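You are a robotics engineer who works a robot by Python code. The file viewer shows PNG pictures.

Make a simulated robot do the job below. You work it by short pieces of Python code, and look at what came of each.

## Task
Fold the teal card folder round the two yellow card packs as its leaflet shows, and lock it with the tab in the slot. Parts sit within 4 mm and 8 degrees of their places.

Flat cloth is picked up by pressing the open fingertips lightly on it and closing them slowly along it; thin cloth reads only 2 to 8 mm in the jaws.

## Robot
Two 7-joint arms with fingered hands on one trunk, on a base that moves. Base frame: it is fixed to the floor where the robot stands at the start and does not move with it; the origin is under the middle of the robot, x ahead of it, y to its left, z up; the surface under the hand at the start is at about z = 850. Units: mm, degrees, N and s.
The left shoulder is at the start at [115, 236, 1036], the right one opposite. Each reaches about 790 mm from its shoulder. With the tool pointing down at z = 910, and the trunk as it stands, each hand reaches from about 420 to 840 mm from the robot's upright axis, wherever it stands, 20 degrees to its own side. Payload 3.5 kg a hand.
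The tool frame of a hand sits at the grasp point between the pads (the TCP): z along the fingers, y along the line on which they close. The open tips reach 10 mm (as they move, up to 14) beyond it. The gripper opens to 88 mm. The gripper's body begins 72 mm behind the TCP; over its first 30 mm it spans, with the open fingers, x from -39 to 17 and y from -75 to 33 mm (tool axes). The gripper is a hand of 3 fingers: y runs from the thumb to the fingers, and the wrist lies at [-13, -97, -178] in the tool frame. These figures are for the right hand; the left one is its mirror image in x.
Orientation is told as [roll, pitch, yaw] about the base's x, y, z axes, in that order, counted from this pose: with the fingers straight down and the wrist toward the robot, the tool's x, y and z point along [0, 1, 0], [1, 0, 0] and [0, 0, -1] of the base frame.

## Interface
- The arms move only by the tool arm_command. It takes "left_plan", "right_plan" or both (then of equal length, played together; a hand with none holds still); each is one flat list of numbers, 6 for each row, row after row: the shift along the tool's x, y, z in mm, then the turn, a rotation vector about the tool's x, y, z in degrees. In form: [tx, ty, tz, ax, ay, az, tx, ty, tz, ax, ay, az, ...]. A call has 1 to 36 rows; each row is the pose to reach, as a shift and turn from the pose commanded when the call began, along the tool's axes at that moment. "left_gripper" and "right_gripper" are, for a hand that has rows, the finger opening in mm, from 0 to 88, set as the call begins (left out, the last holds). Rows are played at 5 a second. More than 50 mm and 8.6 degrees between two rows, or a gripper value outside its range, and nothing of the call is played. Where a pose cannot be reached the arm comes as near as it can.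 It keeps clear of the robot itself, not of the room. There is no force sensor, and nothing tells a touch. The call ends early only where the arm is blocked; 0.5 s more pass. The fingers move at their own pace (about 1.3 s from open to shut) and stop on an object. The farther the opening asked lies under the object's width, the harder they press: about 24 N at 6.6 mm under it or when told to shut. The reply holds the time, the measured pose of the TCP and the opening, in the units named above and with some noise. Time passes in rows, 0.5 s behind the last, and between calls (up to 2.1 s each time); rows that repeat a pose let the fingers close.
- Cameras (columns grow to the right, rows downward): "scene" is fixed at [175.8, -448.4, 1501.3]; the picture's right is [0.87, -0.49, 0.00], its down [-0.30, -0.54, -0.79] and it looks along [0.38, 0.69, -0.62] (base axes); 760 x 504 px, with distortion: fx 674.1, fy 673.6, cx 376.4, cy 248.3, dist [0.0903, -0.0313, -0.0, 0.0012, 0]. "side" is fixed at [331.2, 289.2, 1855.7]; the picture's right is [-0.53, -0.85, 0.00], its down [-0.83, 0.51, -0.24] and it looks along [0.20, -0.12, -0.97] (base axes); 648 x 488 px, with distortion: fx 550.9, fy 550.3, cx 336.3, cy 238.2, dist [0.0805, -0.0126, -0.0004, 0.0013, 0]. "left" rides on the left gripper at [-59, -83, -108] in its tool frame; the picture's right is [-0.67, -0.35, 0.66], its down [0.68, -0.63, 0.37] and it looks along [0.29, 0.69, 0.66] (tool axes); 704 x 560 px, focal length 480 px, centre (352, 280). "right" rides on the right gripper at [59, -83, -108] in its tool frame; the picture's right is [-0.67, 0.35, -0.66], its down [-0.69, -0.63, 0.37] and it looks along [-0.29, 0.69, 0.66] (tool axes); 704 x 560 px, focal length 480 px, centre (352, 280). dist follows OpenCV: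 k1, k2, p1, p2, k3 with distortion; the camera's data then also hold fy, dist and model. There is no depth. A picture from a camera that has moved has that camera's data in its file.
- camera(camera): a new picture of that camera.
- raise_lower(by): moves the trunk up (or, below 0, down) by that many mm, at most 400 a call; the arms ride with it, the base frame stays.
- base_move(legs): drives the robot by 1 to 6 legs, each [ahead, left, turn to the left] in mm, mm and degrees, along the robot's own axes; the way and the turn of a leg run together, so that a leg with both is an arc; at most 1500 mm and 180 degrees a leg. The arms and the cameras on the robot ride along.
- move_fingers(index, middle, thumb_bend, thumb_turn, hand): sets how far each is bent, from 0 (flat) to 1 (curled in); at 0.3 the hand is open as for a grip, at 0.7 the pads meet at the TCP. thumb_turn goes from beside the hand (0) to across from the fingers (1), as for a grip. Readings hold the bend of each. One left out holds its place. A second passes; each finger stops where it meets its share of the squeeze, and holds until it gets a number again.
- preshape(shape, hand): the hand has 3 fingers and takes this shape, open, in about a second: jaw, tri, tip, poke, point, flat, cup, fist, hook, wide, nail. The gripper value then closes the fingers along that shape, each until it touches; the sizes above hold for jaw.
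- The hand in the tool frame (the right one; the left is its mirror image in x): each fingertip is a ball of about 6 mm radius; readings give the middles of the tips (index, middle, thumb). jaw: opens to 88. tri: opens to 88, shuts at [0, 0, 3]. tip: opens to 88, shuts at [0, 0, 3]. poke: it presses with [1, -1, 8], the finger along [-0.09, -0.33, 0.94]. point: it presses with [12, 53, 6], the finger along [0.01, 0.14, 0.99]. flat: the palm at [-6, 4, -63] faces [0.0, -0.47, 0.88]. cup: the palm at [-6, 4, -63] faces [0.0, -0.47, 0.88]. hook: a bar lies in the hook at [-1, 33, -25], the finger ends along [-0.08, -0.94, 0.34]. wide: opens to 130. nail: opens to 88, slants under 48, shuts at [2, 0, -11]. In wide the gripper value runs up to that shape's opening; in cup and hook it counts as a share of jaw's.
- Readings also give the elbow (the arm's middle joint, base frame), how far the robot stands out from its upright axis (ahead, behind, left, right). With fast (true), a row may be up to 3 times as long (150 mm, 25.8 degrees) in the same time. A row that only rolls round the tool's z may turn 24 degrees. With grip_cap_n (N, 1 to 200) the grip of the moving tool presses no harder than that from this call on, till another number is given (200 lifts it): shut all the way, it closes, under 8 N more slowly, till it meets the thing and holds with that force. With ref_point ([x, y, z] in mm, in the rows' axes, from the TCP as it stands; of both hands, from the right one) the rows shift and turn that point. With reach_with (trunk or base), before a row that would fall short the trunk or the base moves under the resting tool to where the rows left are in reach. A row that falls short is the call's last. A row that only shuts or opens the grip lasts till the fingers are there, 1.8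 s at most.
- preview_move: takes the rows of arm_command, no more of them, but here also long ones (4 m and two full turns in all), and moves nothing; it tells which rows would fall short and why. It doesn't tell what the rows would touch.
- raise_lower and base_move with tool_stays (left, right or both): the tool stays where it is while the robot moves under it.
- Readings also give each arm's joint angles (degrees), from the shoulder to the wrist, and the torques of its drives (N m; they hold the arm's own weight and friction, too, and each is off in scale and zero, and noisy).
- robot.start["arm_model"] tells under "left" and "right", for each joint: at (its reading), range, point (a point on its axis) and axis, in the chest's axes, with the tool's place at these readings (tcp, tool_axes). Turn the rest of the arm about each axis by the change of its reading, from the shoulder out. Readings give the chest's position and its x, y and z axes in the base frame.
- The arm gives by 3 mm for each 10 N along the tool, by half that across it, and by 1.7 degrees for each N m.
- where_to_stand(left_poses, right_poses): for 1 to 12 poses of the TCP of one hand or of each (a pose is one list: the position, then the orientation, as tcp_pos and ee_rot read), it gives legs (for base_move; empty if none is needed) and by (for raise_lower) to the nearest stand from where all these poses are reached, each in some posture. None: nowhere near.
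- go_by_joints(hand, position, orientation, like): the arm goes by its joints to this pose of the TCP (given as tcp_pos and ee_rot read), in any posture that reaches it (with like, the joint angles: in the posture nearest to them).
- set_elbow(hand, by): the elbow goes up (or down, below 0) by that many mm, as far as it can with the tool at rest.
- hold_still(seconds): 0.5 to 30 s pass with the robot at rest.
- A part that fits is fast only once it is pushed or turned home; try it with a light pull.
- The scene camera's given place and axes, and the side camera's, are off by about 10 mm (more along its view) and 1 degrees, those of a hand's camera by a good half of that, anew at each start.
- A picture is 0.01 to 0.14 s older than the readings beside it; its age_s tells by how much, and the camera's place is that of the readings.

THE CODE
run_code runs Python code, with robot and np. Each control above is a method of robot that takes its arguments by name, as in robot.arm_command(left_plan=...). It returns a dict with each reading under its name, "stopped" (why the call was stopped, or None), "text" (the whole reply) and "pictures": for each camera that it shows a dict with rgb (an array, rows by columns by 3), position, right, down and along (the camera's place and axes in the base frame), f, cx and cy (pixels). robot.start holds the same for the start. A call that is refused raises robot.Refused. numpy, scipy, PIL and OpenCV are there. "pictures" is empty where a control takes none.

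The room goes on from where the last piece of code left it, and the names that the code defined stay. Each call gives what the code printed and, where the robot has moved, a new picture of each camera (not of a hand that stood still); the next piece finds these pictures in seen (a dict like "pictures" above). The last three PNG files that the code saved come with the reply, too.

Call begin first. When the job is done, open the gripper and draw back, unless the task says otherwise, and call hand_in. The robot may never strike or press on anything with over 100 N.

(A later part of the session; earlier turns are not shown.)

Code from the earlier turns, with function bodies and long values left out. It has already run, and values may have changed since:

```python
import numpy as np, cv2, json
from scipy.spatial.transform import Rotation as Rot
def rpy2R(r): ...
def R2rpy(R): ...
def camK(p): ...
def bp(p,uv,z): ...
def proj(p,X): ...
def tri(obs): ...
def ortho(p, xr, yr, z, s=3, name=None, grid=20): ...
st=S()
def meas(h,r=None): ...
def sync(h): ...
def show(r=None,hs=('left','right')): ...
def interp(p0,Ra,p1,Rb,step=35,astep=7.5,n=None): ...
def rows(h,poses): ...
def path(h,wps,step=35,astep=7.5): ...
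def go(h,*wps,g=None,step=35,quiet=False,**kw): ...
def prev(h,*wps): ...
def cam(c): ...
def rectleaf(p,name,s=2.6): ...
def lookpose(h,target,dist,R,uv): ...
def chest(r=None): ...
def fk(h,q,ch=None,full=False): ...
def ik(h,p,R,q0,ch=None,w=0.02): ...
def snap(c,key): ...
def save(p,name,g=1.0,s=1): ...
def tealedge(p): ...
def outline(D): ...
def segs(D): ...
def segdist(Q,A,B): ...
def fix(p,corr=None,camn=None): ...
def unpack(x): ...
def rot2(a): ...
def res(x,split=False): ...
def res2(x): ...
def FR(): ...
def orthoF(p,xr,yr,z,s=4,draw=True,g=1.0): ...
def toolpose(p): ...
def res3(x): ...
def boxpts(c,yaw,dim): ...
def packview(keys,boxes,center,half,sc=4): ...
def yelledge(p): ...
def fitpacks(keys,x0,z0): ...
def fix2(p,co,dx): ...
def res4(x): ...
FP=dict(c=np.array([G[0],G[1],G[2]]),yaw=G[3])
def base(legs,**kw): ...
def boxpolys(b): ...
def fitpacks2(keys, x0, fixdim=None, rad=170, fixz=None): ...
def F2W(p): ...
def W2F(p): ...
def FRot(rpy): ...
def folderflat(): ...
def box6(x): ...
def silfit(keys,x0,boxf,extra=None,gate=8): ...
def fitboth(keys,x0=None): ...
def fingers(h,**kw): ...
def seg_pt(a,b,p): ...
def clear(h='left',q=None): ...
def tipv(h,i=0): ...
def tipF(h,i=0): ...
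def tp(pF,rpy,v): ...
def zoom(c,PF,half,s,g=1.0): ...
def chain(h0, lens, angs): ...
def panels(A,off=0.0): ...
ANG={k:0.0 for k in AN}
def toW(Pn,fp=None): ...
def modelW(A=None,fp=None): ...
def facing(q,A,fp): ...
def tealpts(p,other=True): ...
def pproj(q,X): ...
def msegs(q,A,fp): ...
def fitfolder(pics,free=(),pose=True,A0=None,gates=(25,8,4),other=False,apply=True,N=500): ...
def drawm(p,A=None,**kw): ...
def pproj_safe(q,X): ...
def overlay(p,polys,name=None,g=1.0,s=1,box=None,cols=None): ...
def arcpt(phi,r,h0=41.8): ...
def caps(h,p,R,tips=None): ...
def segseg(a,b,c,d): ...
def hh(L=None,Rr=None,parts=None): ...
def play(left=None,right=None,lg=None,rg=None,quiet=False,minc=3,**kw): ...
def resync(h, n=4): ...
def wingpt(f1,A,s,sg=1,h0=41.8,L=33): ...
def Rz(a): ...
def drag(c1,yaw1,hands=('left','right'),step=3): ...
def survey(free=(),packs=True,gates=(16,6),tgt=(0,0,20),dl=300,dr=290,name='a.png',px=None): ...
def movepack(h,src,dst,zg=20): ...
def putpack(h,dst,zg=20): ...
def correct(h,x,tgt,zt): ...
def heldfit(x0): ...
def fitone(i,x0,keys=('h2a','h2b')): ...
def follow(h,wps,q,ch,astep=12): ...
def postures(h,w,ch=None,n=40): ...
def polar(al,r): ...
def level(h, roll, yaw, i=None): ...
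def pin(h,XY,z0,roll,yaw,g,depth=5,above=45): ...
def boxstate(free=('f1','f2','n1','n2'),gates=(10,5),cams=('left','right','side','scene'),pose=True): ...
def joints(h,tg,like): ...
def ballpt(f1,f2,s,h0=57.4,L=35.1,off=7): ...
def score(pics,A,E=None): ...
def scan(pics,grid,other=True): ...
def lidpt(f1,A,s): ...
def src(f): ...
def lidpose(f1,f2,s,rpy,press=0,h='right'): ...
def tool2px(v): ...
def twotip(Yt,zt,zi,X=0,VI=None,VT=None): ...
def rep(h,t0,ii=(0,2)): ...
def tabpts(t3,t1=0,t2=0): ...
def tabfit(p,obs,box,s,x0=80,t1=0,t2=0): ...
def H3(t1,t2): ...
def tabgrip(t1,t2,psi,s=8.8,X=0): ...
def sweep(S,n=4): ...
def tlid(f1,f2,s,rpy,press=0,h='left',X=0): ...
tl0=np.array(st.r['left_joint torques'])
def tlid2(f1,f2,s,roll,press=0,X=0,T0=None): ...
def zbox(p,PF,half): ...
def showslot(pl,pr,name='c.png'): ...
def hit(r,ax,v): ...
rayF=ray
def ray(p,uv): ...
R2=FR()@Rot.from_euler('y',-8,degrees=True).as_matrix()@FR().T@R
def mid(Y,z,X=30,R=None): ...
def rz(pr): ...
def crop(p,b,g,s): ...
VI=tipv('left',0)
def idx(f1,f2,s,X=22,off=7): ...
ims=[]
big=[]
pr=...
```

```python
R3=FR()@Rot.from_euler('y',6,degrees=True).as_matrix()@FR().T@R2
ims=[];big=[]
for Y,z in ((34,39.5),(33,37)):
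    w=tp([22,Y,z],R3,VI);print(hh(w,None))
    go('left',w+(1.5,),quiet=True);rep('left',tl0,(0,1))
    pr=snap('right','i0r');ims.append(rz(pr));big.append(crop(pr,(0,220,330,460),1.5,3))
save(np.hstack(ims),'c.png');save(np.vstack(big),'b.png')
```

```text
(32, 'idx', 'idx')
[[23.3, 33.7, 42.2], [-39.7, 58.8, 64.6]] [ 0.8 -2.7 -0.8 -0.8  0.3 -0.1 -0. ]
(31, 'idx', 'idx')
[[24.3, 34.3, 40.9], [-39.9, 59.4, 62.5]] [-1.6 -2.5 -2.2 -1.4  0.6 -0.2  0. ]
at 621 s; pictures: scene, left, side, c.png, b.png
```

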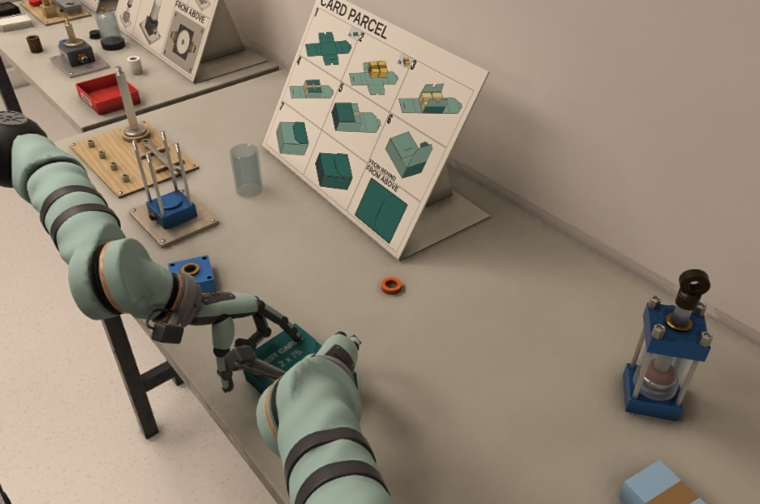

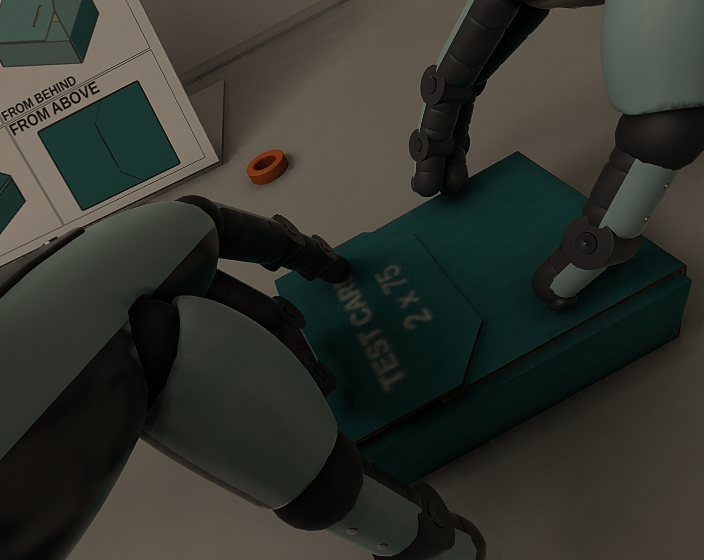

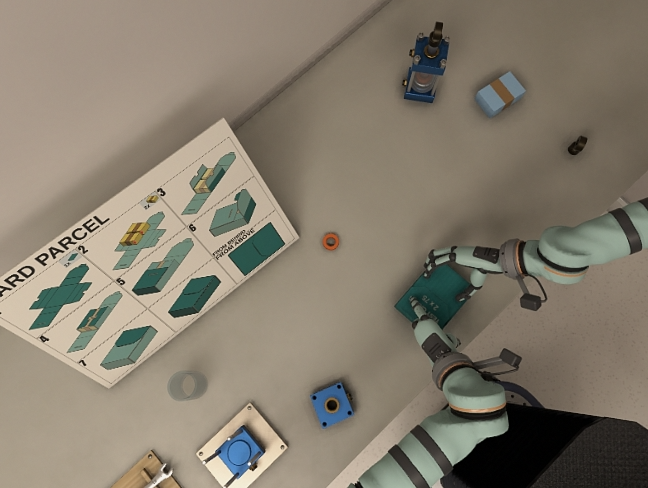

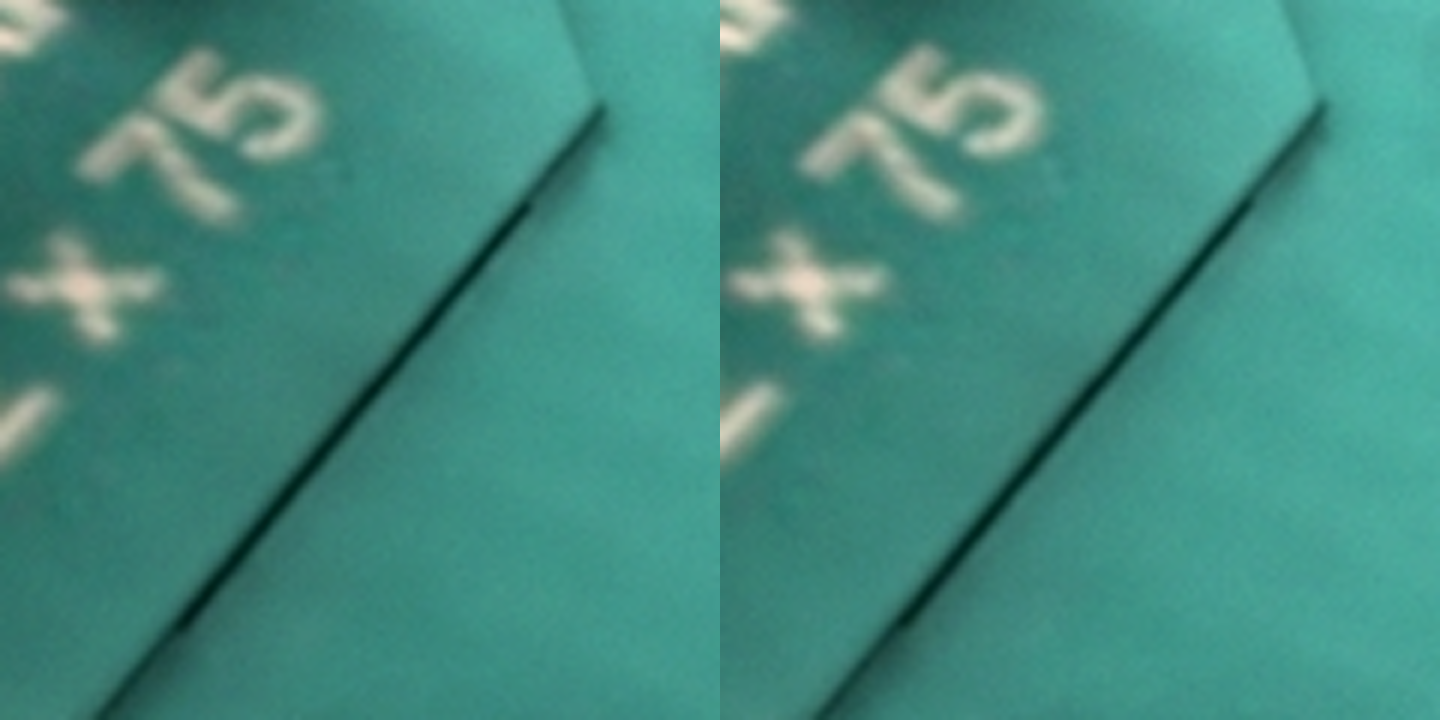

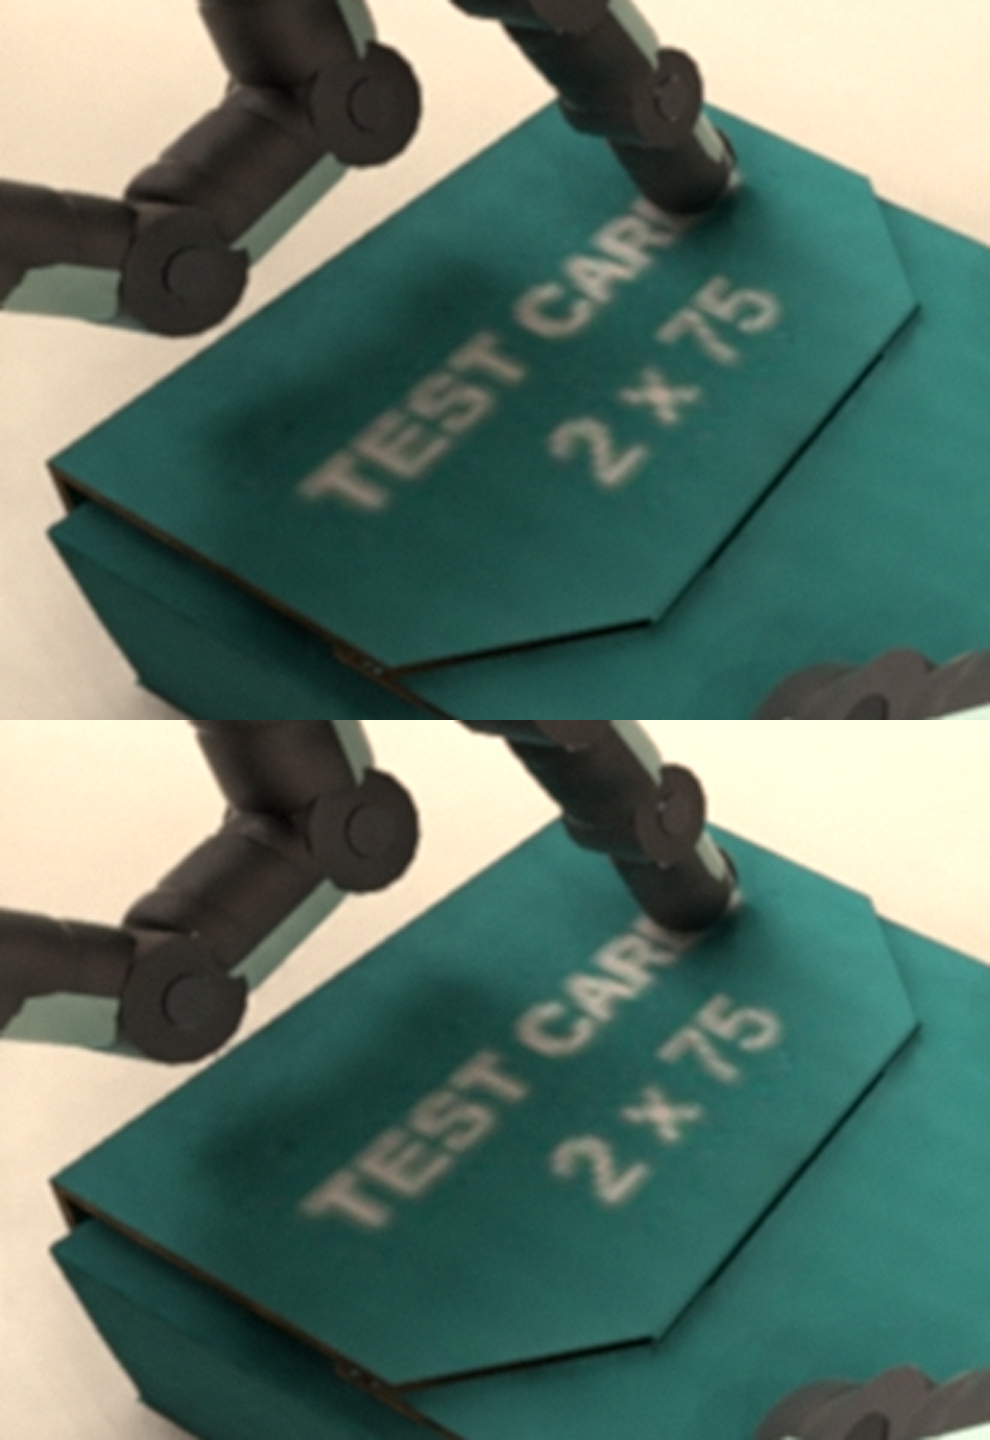

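```python
st.r=robot.hold_still(seconds=20)
ims=[];big=[]
for Y,z in ((34,44),(34,47.5)):
    w=tp([22,Y,z],R3,VI)
    go('left',w+(1.5,),quiet=True);play(left=[w]*4,quiet=True);rep('left',tl0,(0,1))
    pr=snap('right','i0r');ims.append(rz(pr));big.append(crop(pr,(0,220,330,460),1.5,3))
save(np.hstack(ims),'c.png');save(np.vstack(big),'b.png')
```

```text
[[24.5, 32.9, 45.8], [-40.0, 59.1, 67.7]] [ 1.4 -2.4 -0.2 -0.6 -0.  -0.2  0. ]
[[23.4, 32.2, 50.1], [-41.0, 58.4, 72.0]] [ 1.3 -2.5 -0.1 -0.4 -0.  -0.2  0. ]
at 645 s; pictures: scene, left, side, c.png, b.png
```

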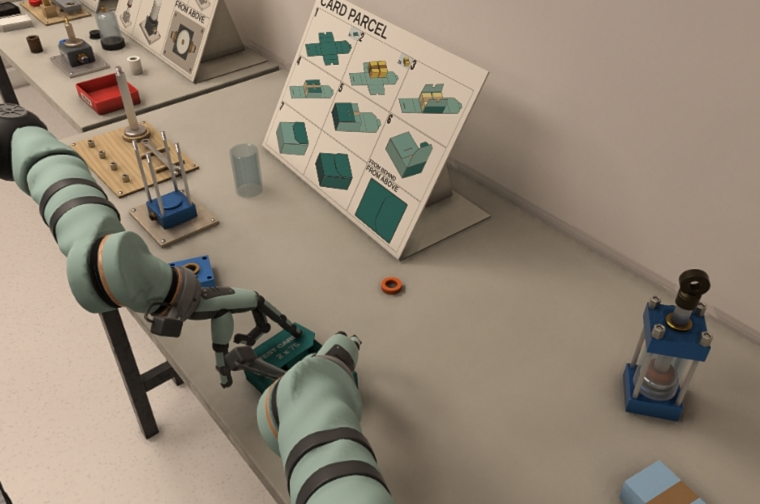

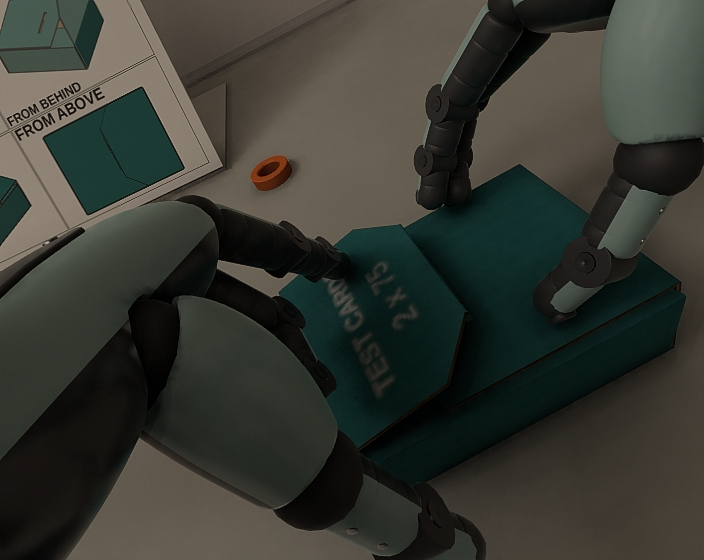

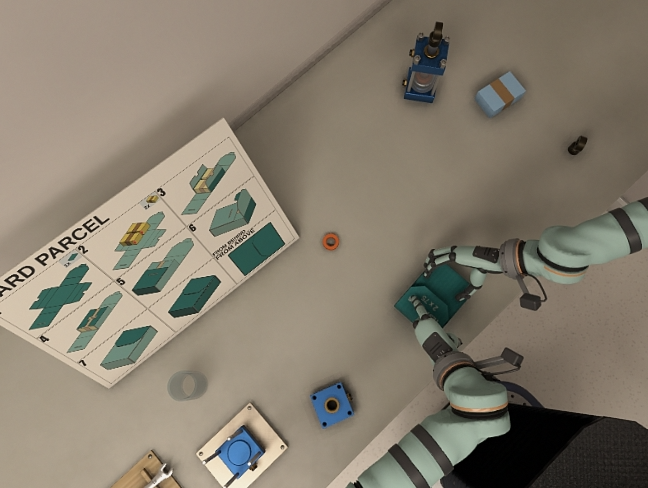

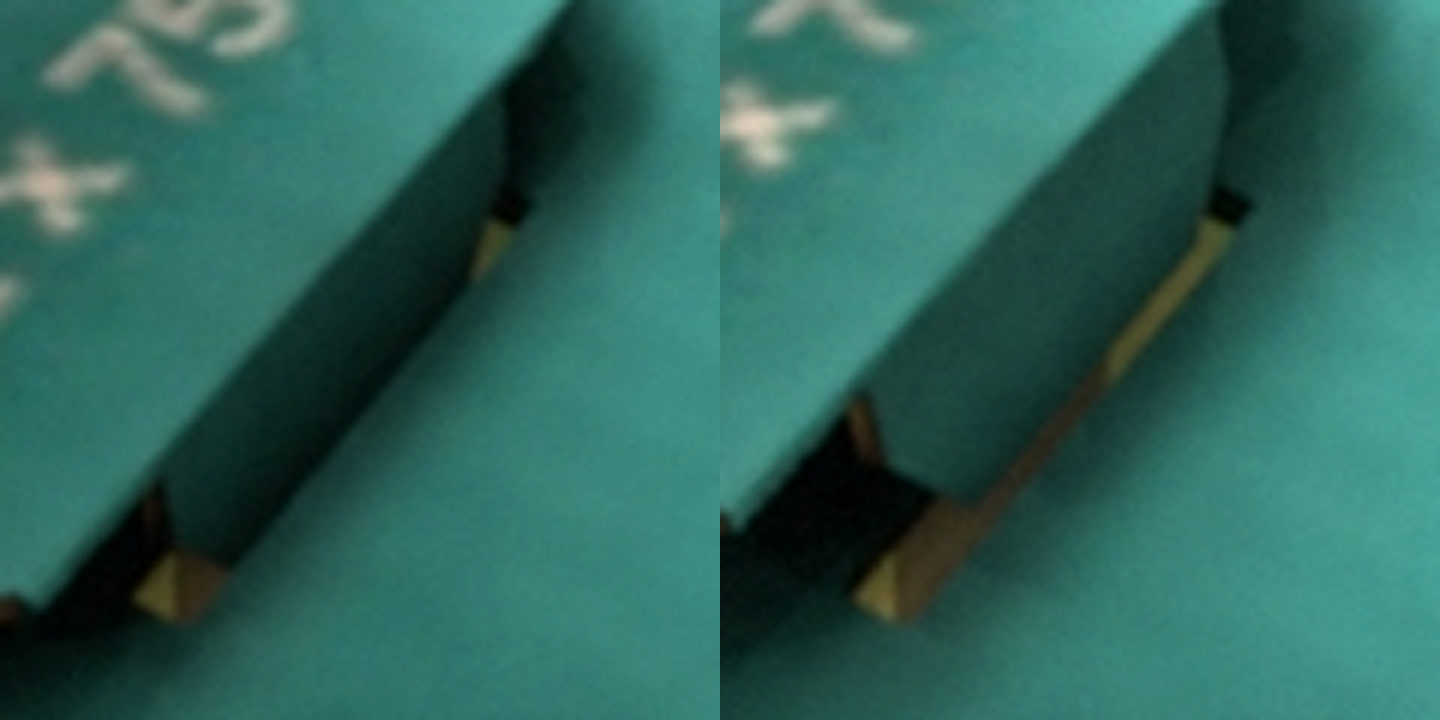

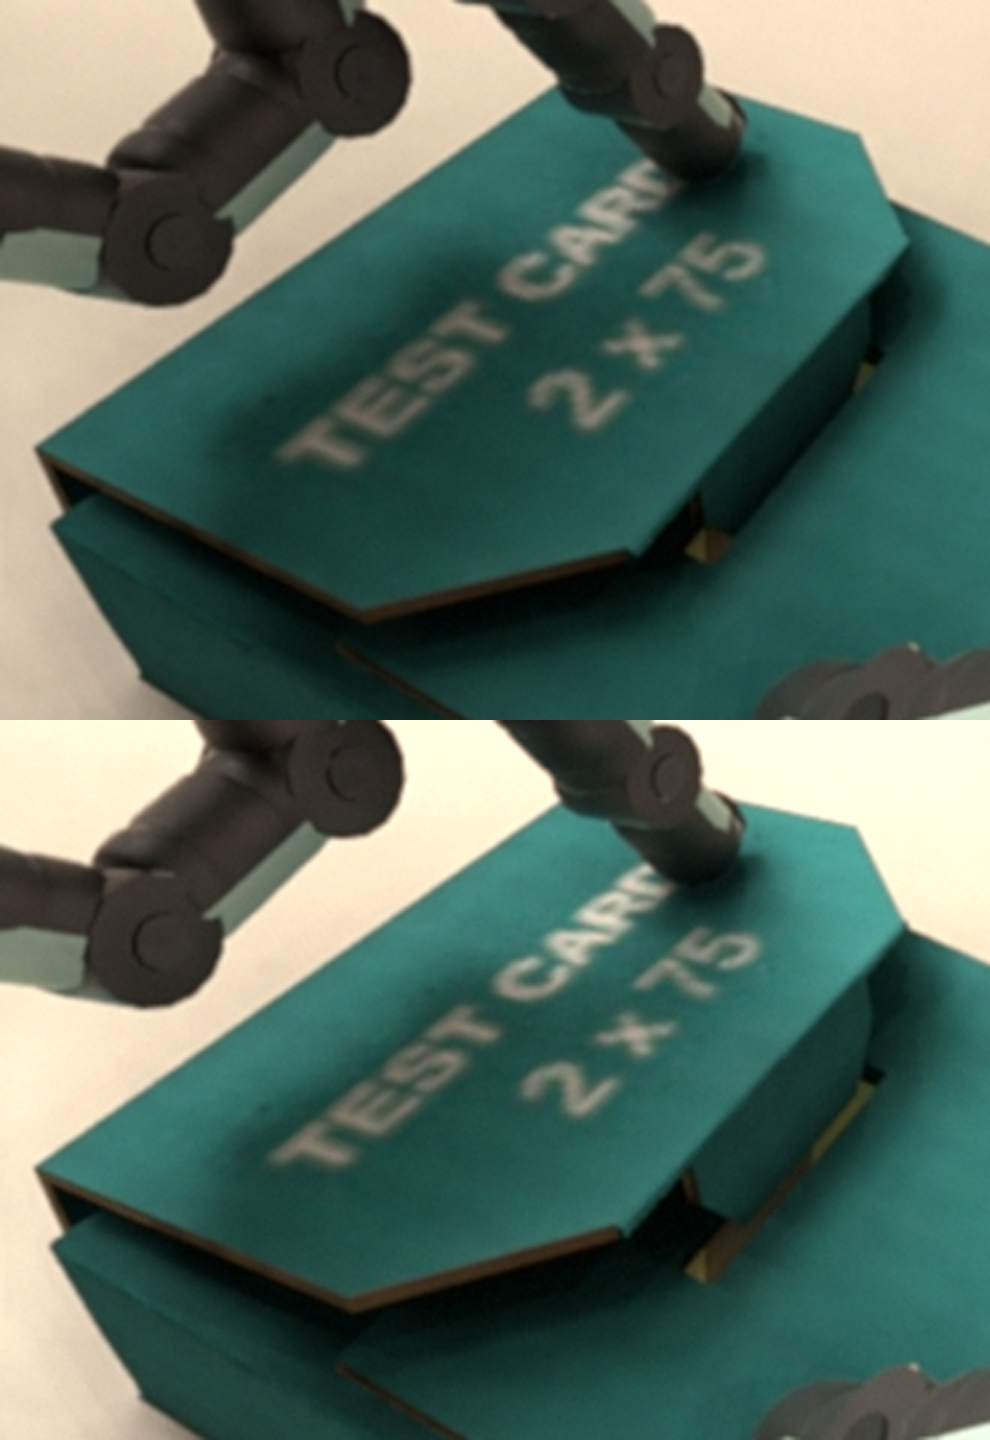

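```python
for Y,z in ((40,58),(52,70),(70,82)):
    go('left',tp([22,Y,z],R3,VI)+(3,),quiet=True)
play(left=[st.cmd['left']]*3,quiet=True)
ANG.update(t1=71,t2=72)
ps=boxstate(('t1','t2'),pose=False,gates=(20,10,4),cams=('left','right'));print(st.r['time_s'])
drawm(ps[1],name='a.png',s=1.5,g=1.3)
st.r=robot.hold_still(seconds=10)
ps=boxstate(('t1','t2','t3'),pose=False,gates=(8,4),cams=('left','right'));print(st.r['time_s'])
drawm(ps[0],name='b.png',s=2,g=2)
```

```text
folder [349.2  68.6 852.2] 15.9 {'t1': 71.4, 't2': 72.4} n [500, 500] med 0.87
650.6
folder [349.2  68.6 852.2] 15.9 {'t1': 71.5, 't2': 72.2, 't3': 91.9} n [500, 500] med 0.71
660.6
at 661 s; pictures: scene, left, side, a.png, b.png
```

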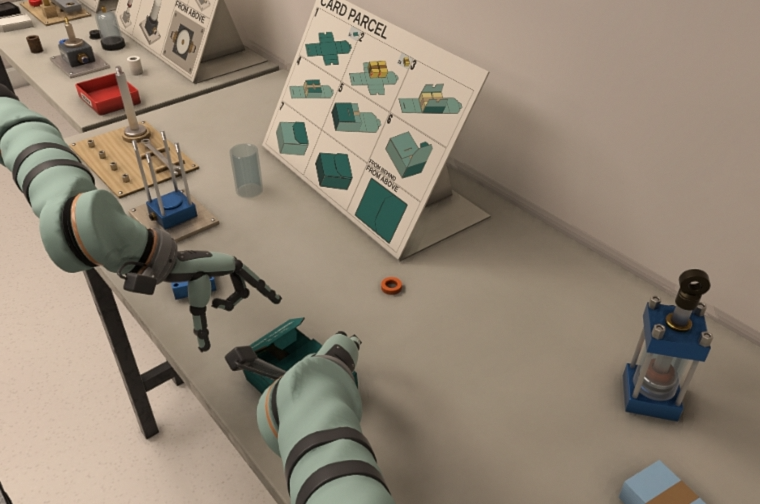

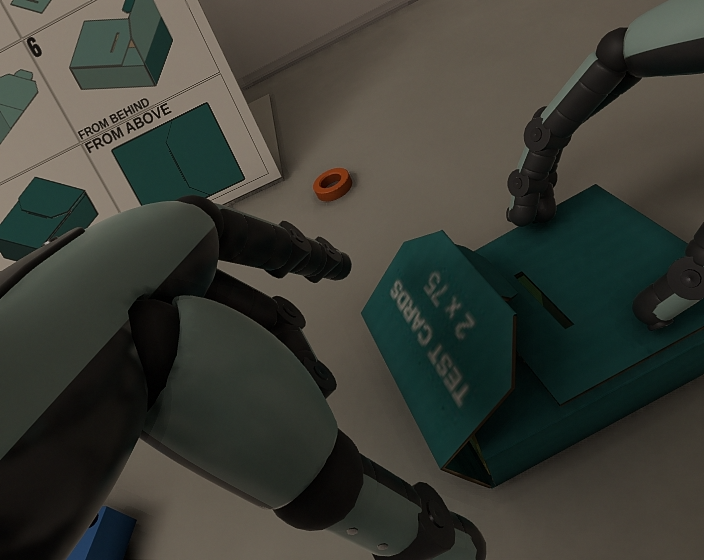

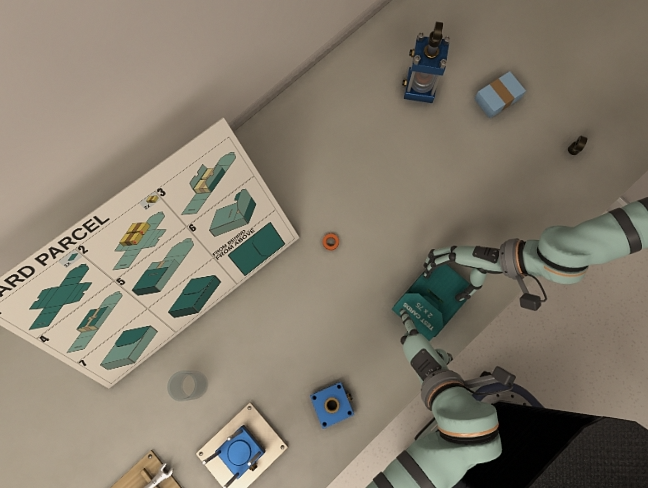

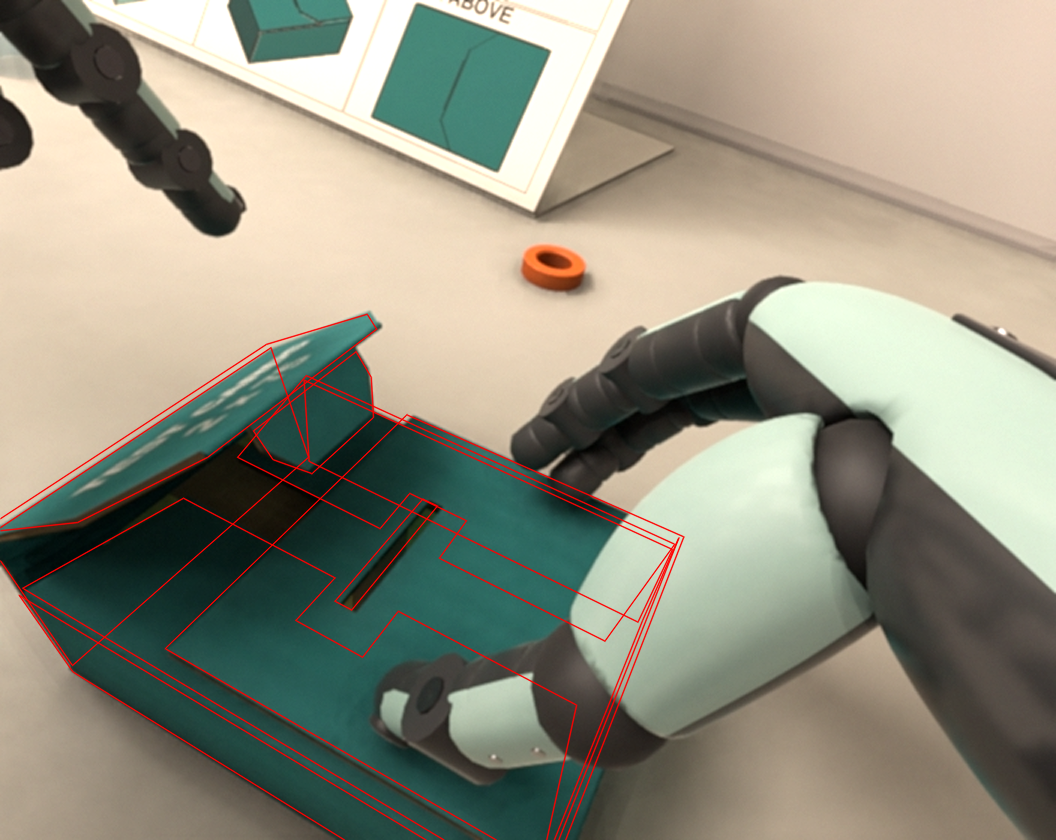

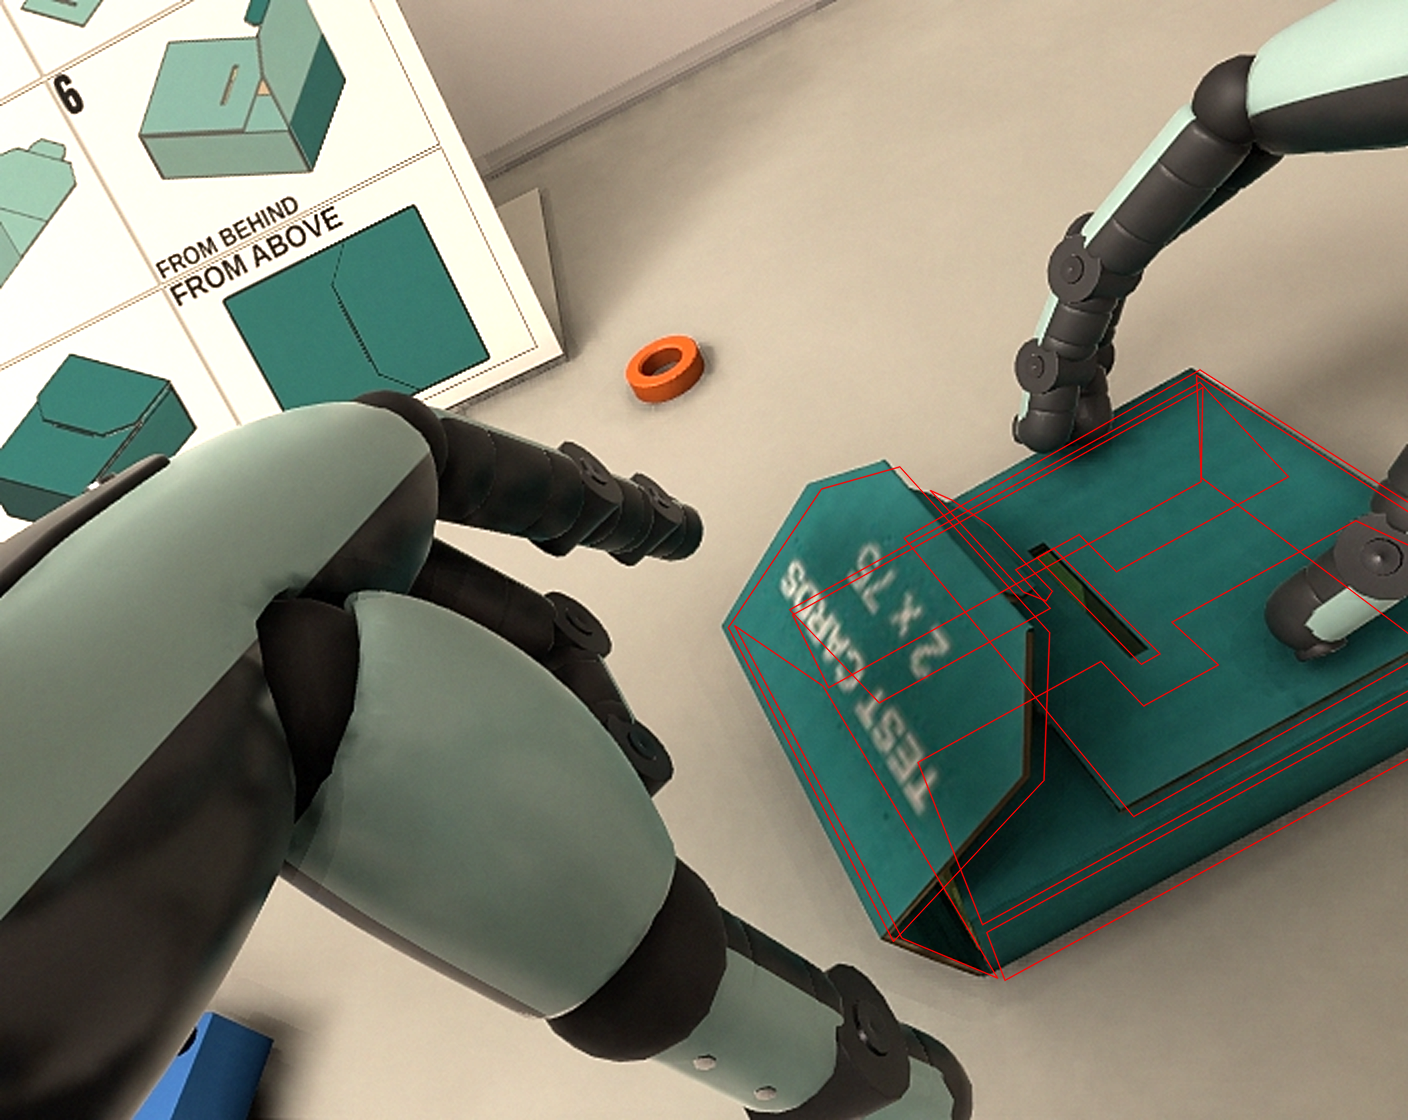

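```python
q=np.array(st.r['left_joint angles']);ch=chest()
W=[(F2W([-5,95,115]),FRot([-15,0,-15])),(F2W([0,90,125]),FRot([0,0,-55])),(F2W([0,50,120]),FRot([0,5,-90]))]
for o,w in zip(follow('left',W,q,ch),W): print('  ',o,clear('left',np.array(o[0],float)),hh(w,None))
go('left',W[0],quiet=True)
st.r=robot.preshape(shape='jaw',hand='left')
go('left',W[1],W[2],g=7,quiet=True);play(left=[st.cmd['left']]*6,quiet=True)
print(st.r['left_joint angles'],st.r['left_fingertips'],st.r['left_finger_gap'])
ps=boxstate(('t1','t2','s1','s2','n1','n2','f1','f2'),pose=True,gates=(8,4));drawm(ps[0],name='a.png',g=2,s=1.5)
```

```text
([85, 55, -68, 118, 79, -80, 106], np.float64(0.0)) 144 (96, 'idx', 'idx')
   ([86, 53, -65, 109, 93, -71, 48], np.float64(0.0)) 140 (74, 'idx', 'idx')
   ([86, 40, -60, 89, 118, -81, 4], np.float64(0.0)) 119 (40, 'idx', 'palm')
[88.4, 41.9, -63.5, 91.4, 118.8, -77.3, 3.2] [[-5.4, 9.8, 3.4], [9.2, 9.1, 2.7], [-0.3, -10.5, 3.2]] 7.9
folder [349.3  67.3 852.2] 15.4 {'t1': 69.3, 't2': 74.0, 's1': 94.1, 's2': 86.6, 'n1': 83.7, 'n2': 106.4, 'f1': 93.1, 'f2': 89.3} n [500, 500, 103, 127] med 0.15
at 667 s; pictures: scene, left, side, a.png
```

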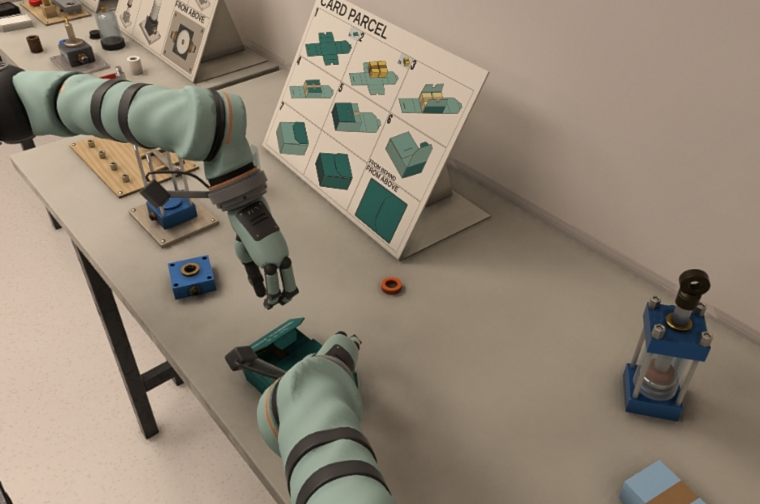

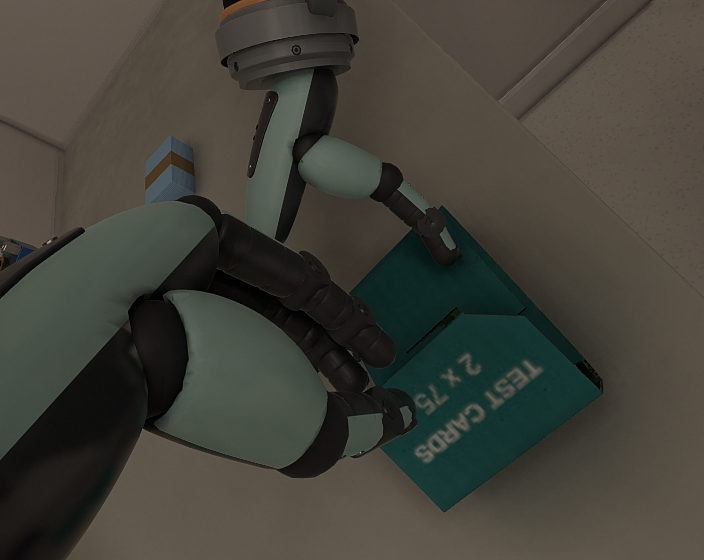

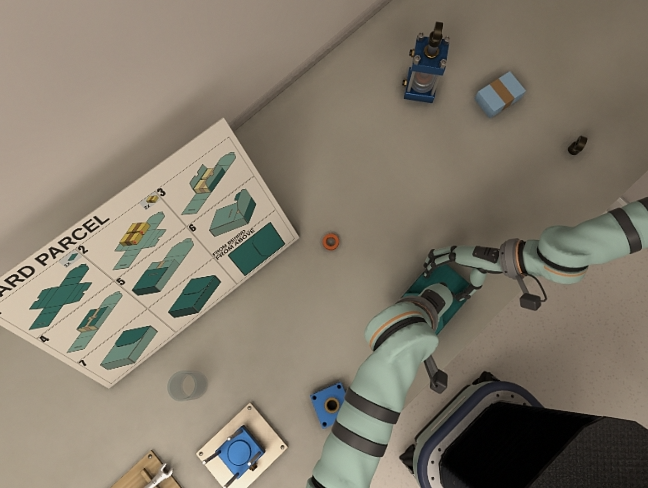

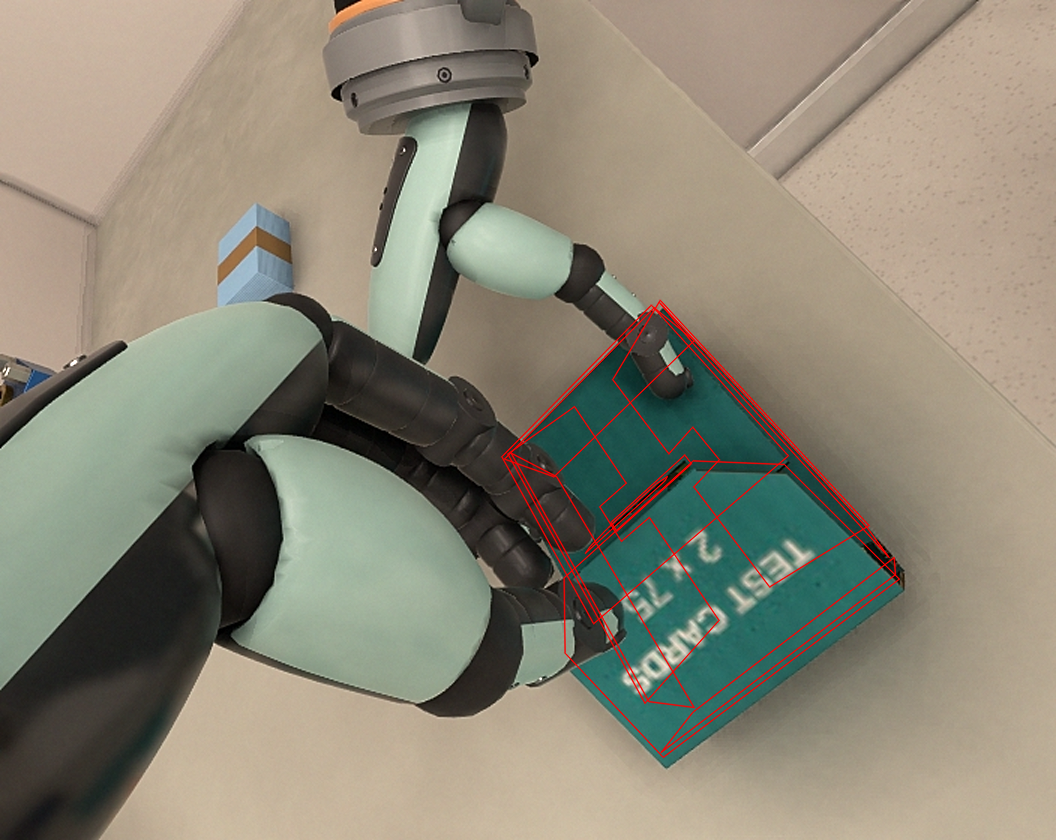

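```python
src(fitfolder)
for i,nm in ((0,'left'),(1,'right')):
    ANG.update(n1=84,n2=96,f1=93,f2=88,s1=90,s2=90.5,t1=70.5,t2=72,t3=90);FP['c']=np.array([349.0,69.8,852.2]);FP['yaw']=15.9
    fitfolder([ps[i]],('t1','t2'),pose=True,gates=(14,8,4),other=True)
    drawm(ps[i],name='ab'[i]+'.png',s=1.5)
```

```text
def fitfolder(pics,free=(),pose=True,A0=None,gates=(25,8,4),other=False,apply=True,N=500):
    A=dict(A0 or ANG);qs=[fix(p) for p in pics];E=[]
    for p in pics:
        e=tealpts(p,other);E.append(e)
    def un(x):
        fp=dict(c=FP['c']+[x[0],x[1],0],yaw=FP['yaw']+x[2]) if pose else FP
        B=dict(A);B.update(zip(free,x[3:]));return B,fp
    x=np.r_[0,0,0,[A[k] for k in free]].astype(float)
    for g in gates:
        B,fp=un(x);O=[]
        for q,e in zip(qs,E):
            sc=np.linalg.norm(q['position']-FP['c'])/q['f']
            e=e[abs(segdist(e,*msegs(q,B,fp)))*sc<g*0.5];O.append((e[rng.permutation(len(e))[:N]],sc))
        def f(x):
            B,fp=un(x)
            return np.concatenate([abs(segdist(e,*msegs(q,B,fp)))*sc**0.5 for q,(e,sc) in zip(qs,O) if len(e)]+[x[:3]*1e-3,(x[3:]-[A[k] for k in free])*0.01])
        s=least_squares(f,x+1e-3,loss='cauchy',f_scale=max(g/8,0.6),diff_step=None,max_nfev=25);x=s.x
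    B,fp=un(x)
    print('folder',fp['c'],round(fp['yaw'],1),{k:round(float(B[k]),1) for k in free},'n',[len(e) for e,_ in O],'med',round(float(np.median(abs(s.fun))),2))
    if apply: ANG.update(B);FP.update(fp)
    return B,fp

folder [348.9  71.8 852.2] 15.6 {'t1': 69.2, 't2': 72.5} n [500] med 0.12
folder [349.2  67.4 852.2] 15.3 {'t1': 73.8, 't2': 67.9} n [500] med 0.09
at 667 s; pictures: a.png, b.png
```

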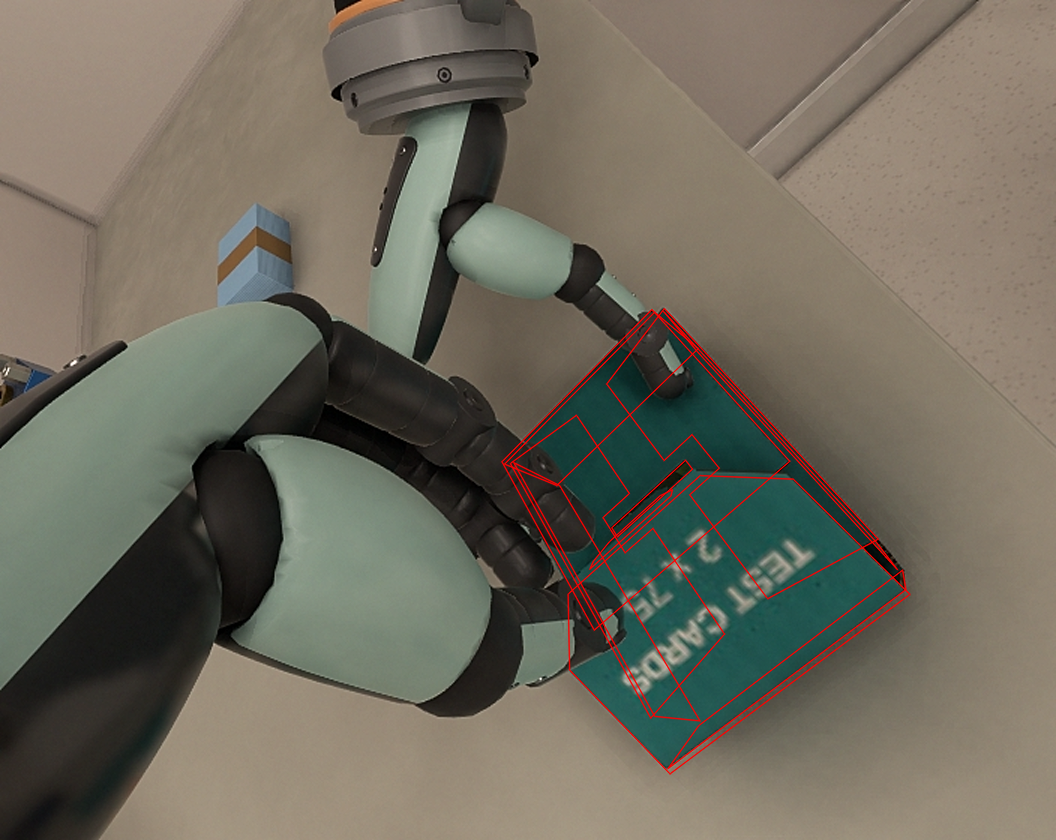

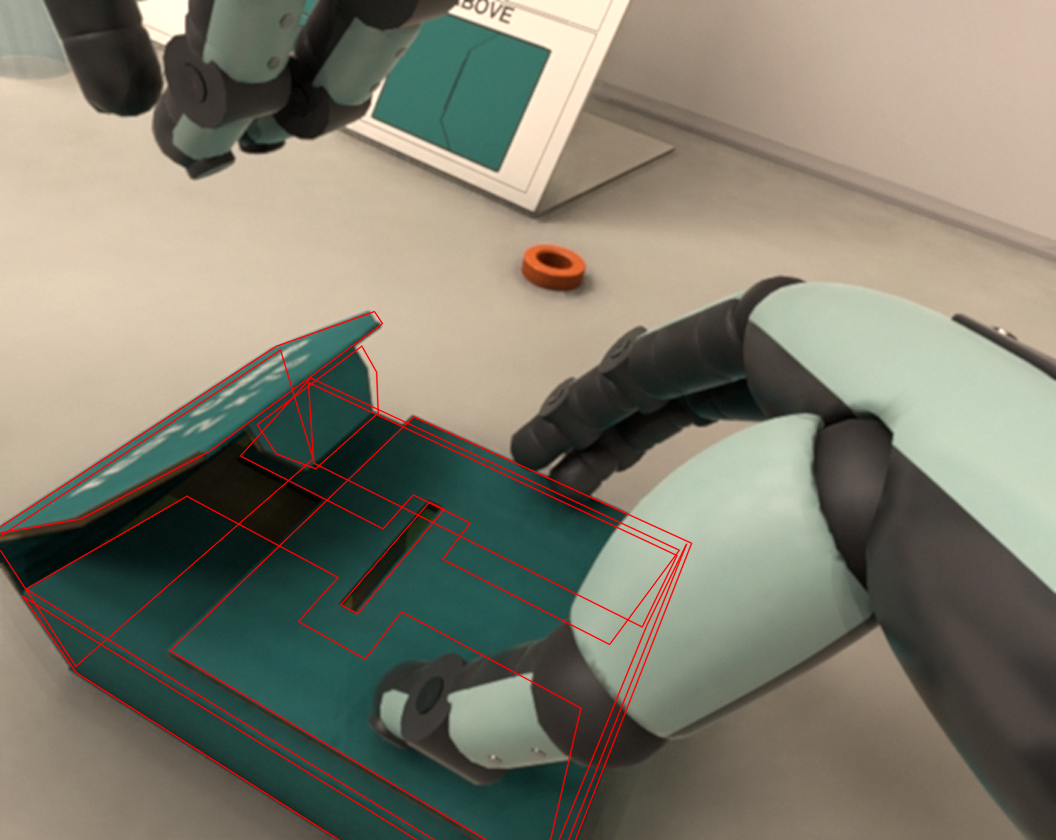

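```python
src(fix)
FP['c']=np.array([349.0,69.8,852.2]);FP['yaw']=15.6
TV=[np.array(t) for t in st.r['left_fingertips']]
VF=(TV[0]+TV[1])/2;VT=TV[2];D=np.linalg.norm((VF-VT)[1:])
def vgrip(t1,t2,t3,d=5.5,up=0,X=-1,r=7.2):
    H=H3(t1,t2);a=np.radians(t1+t2);b=np.radians(t1+t2+t3)
    d2=np.array([np.cos(a),np.sin(a)]);o2=np.array([np.sin(a),-np.cos(a)])
    d3=np.array([np.cos(b),np.sin(b)]);o3=np.array([np.sin(b),-np.cos(b)])
    F=H+d*d3+r*o3
    ss=np.arange(0,30,0.05);Ts=H+r*o2-ss[:,None]*d2;k=np.argmin(abs(np.linalg.norm(Ts-F,axis=1)-D));T=Ts[k]
    v=T-F;psi=np.degrees(np.arctan2(v[1],v[0]))+np.degrees(np.arctan2(VT[2]-VF[2],VF[1]-VT[1]))
    w=tp([X,T[0],T[1]],[0,psi,-90],VT)
    return (w[0]-up*w[1][:,2],w[1]),round(psi,1),round(ss[k],1),F.round(1),T.round(1)
for s in [(70.5,72,90),(68,86,96),(55,99,102),(40,111,108),(26,121,112)]:
    o=vgrip(*s);print(s,o[1:],hh(o[0],None))
w=vgrip(70.5,72,90,up=14)[0]
go('left',w+(8,),quiet=True);play(left=[w]*3,quiet=True);tl0=np.array(st.r['left_joint torques'])
res=[]
for k in range(3):
    play(left=[w],quiet=True);pl=snap('left','v0');A0=dict(ANG,t1=71,t2=71);res.append(fitfolder([pl],('t1','t2'),pose=True,gates=(10,6,4),other=True,apply=False,A0=A0))
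pr=snap('right','v0r');drawm(pl,A=dict(ANG,t1=71,t2=71),name='a.png',s=1.5);save(crop(pr,(0,80,400,420),1.4,2.5),'b.png')
```

```text
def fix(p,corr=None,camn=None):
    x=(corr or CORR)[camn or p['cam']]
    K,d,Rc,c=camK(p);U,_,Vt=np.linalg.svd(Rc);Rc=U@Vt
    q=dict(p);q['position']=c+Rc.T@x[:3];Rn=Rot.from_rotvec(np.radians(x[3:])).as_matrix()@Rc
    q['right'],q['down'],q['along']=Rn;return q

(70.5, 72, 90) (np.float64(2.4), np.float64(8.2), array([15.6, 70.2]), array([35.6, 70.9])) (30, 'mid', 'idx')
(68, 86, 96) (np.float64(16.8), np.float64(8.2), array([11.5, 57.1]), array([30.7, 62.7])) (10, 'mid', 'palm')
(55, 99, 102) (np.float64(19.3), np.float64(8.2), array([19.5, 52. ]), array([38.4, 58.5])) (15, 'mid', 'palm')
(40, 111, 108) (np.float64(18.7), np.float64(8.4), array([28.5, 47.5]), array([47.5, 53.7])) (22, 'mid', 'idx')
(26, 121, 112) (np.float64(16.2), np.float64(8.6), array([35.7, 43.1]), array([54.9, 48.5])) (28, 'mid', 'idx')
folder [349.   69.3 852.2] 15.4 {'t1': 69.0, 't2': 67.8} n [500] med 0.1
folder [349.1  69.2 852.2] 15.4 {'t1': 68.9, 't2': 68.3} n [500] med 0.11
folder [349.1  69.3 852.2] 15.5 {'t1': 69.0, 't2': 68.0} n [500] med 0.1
at 670 s; pictures: scene, left, side, a.png, b.png
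```

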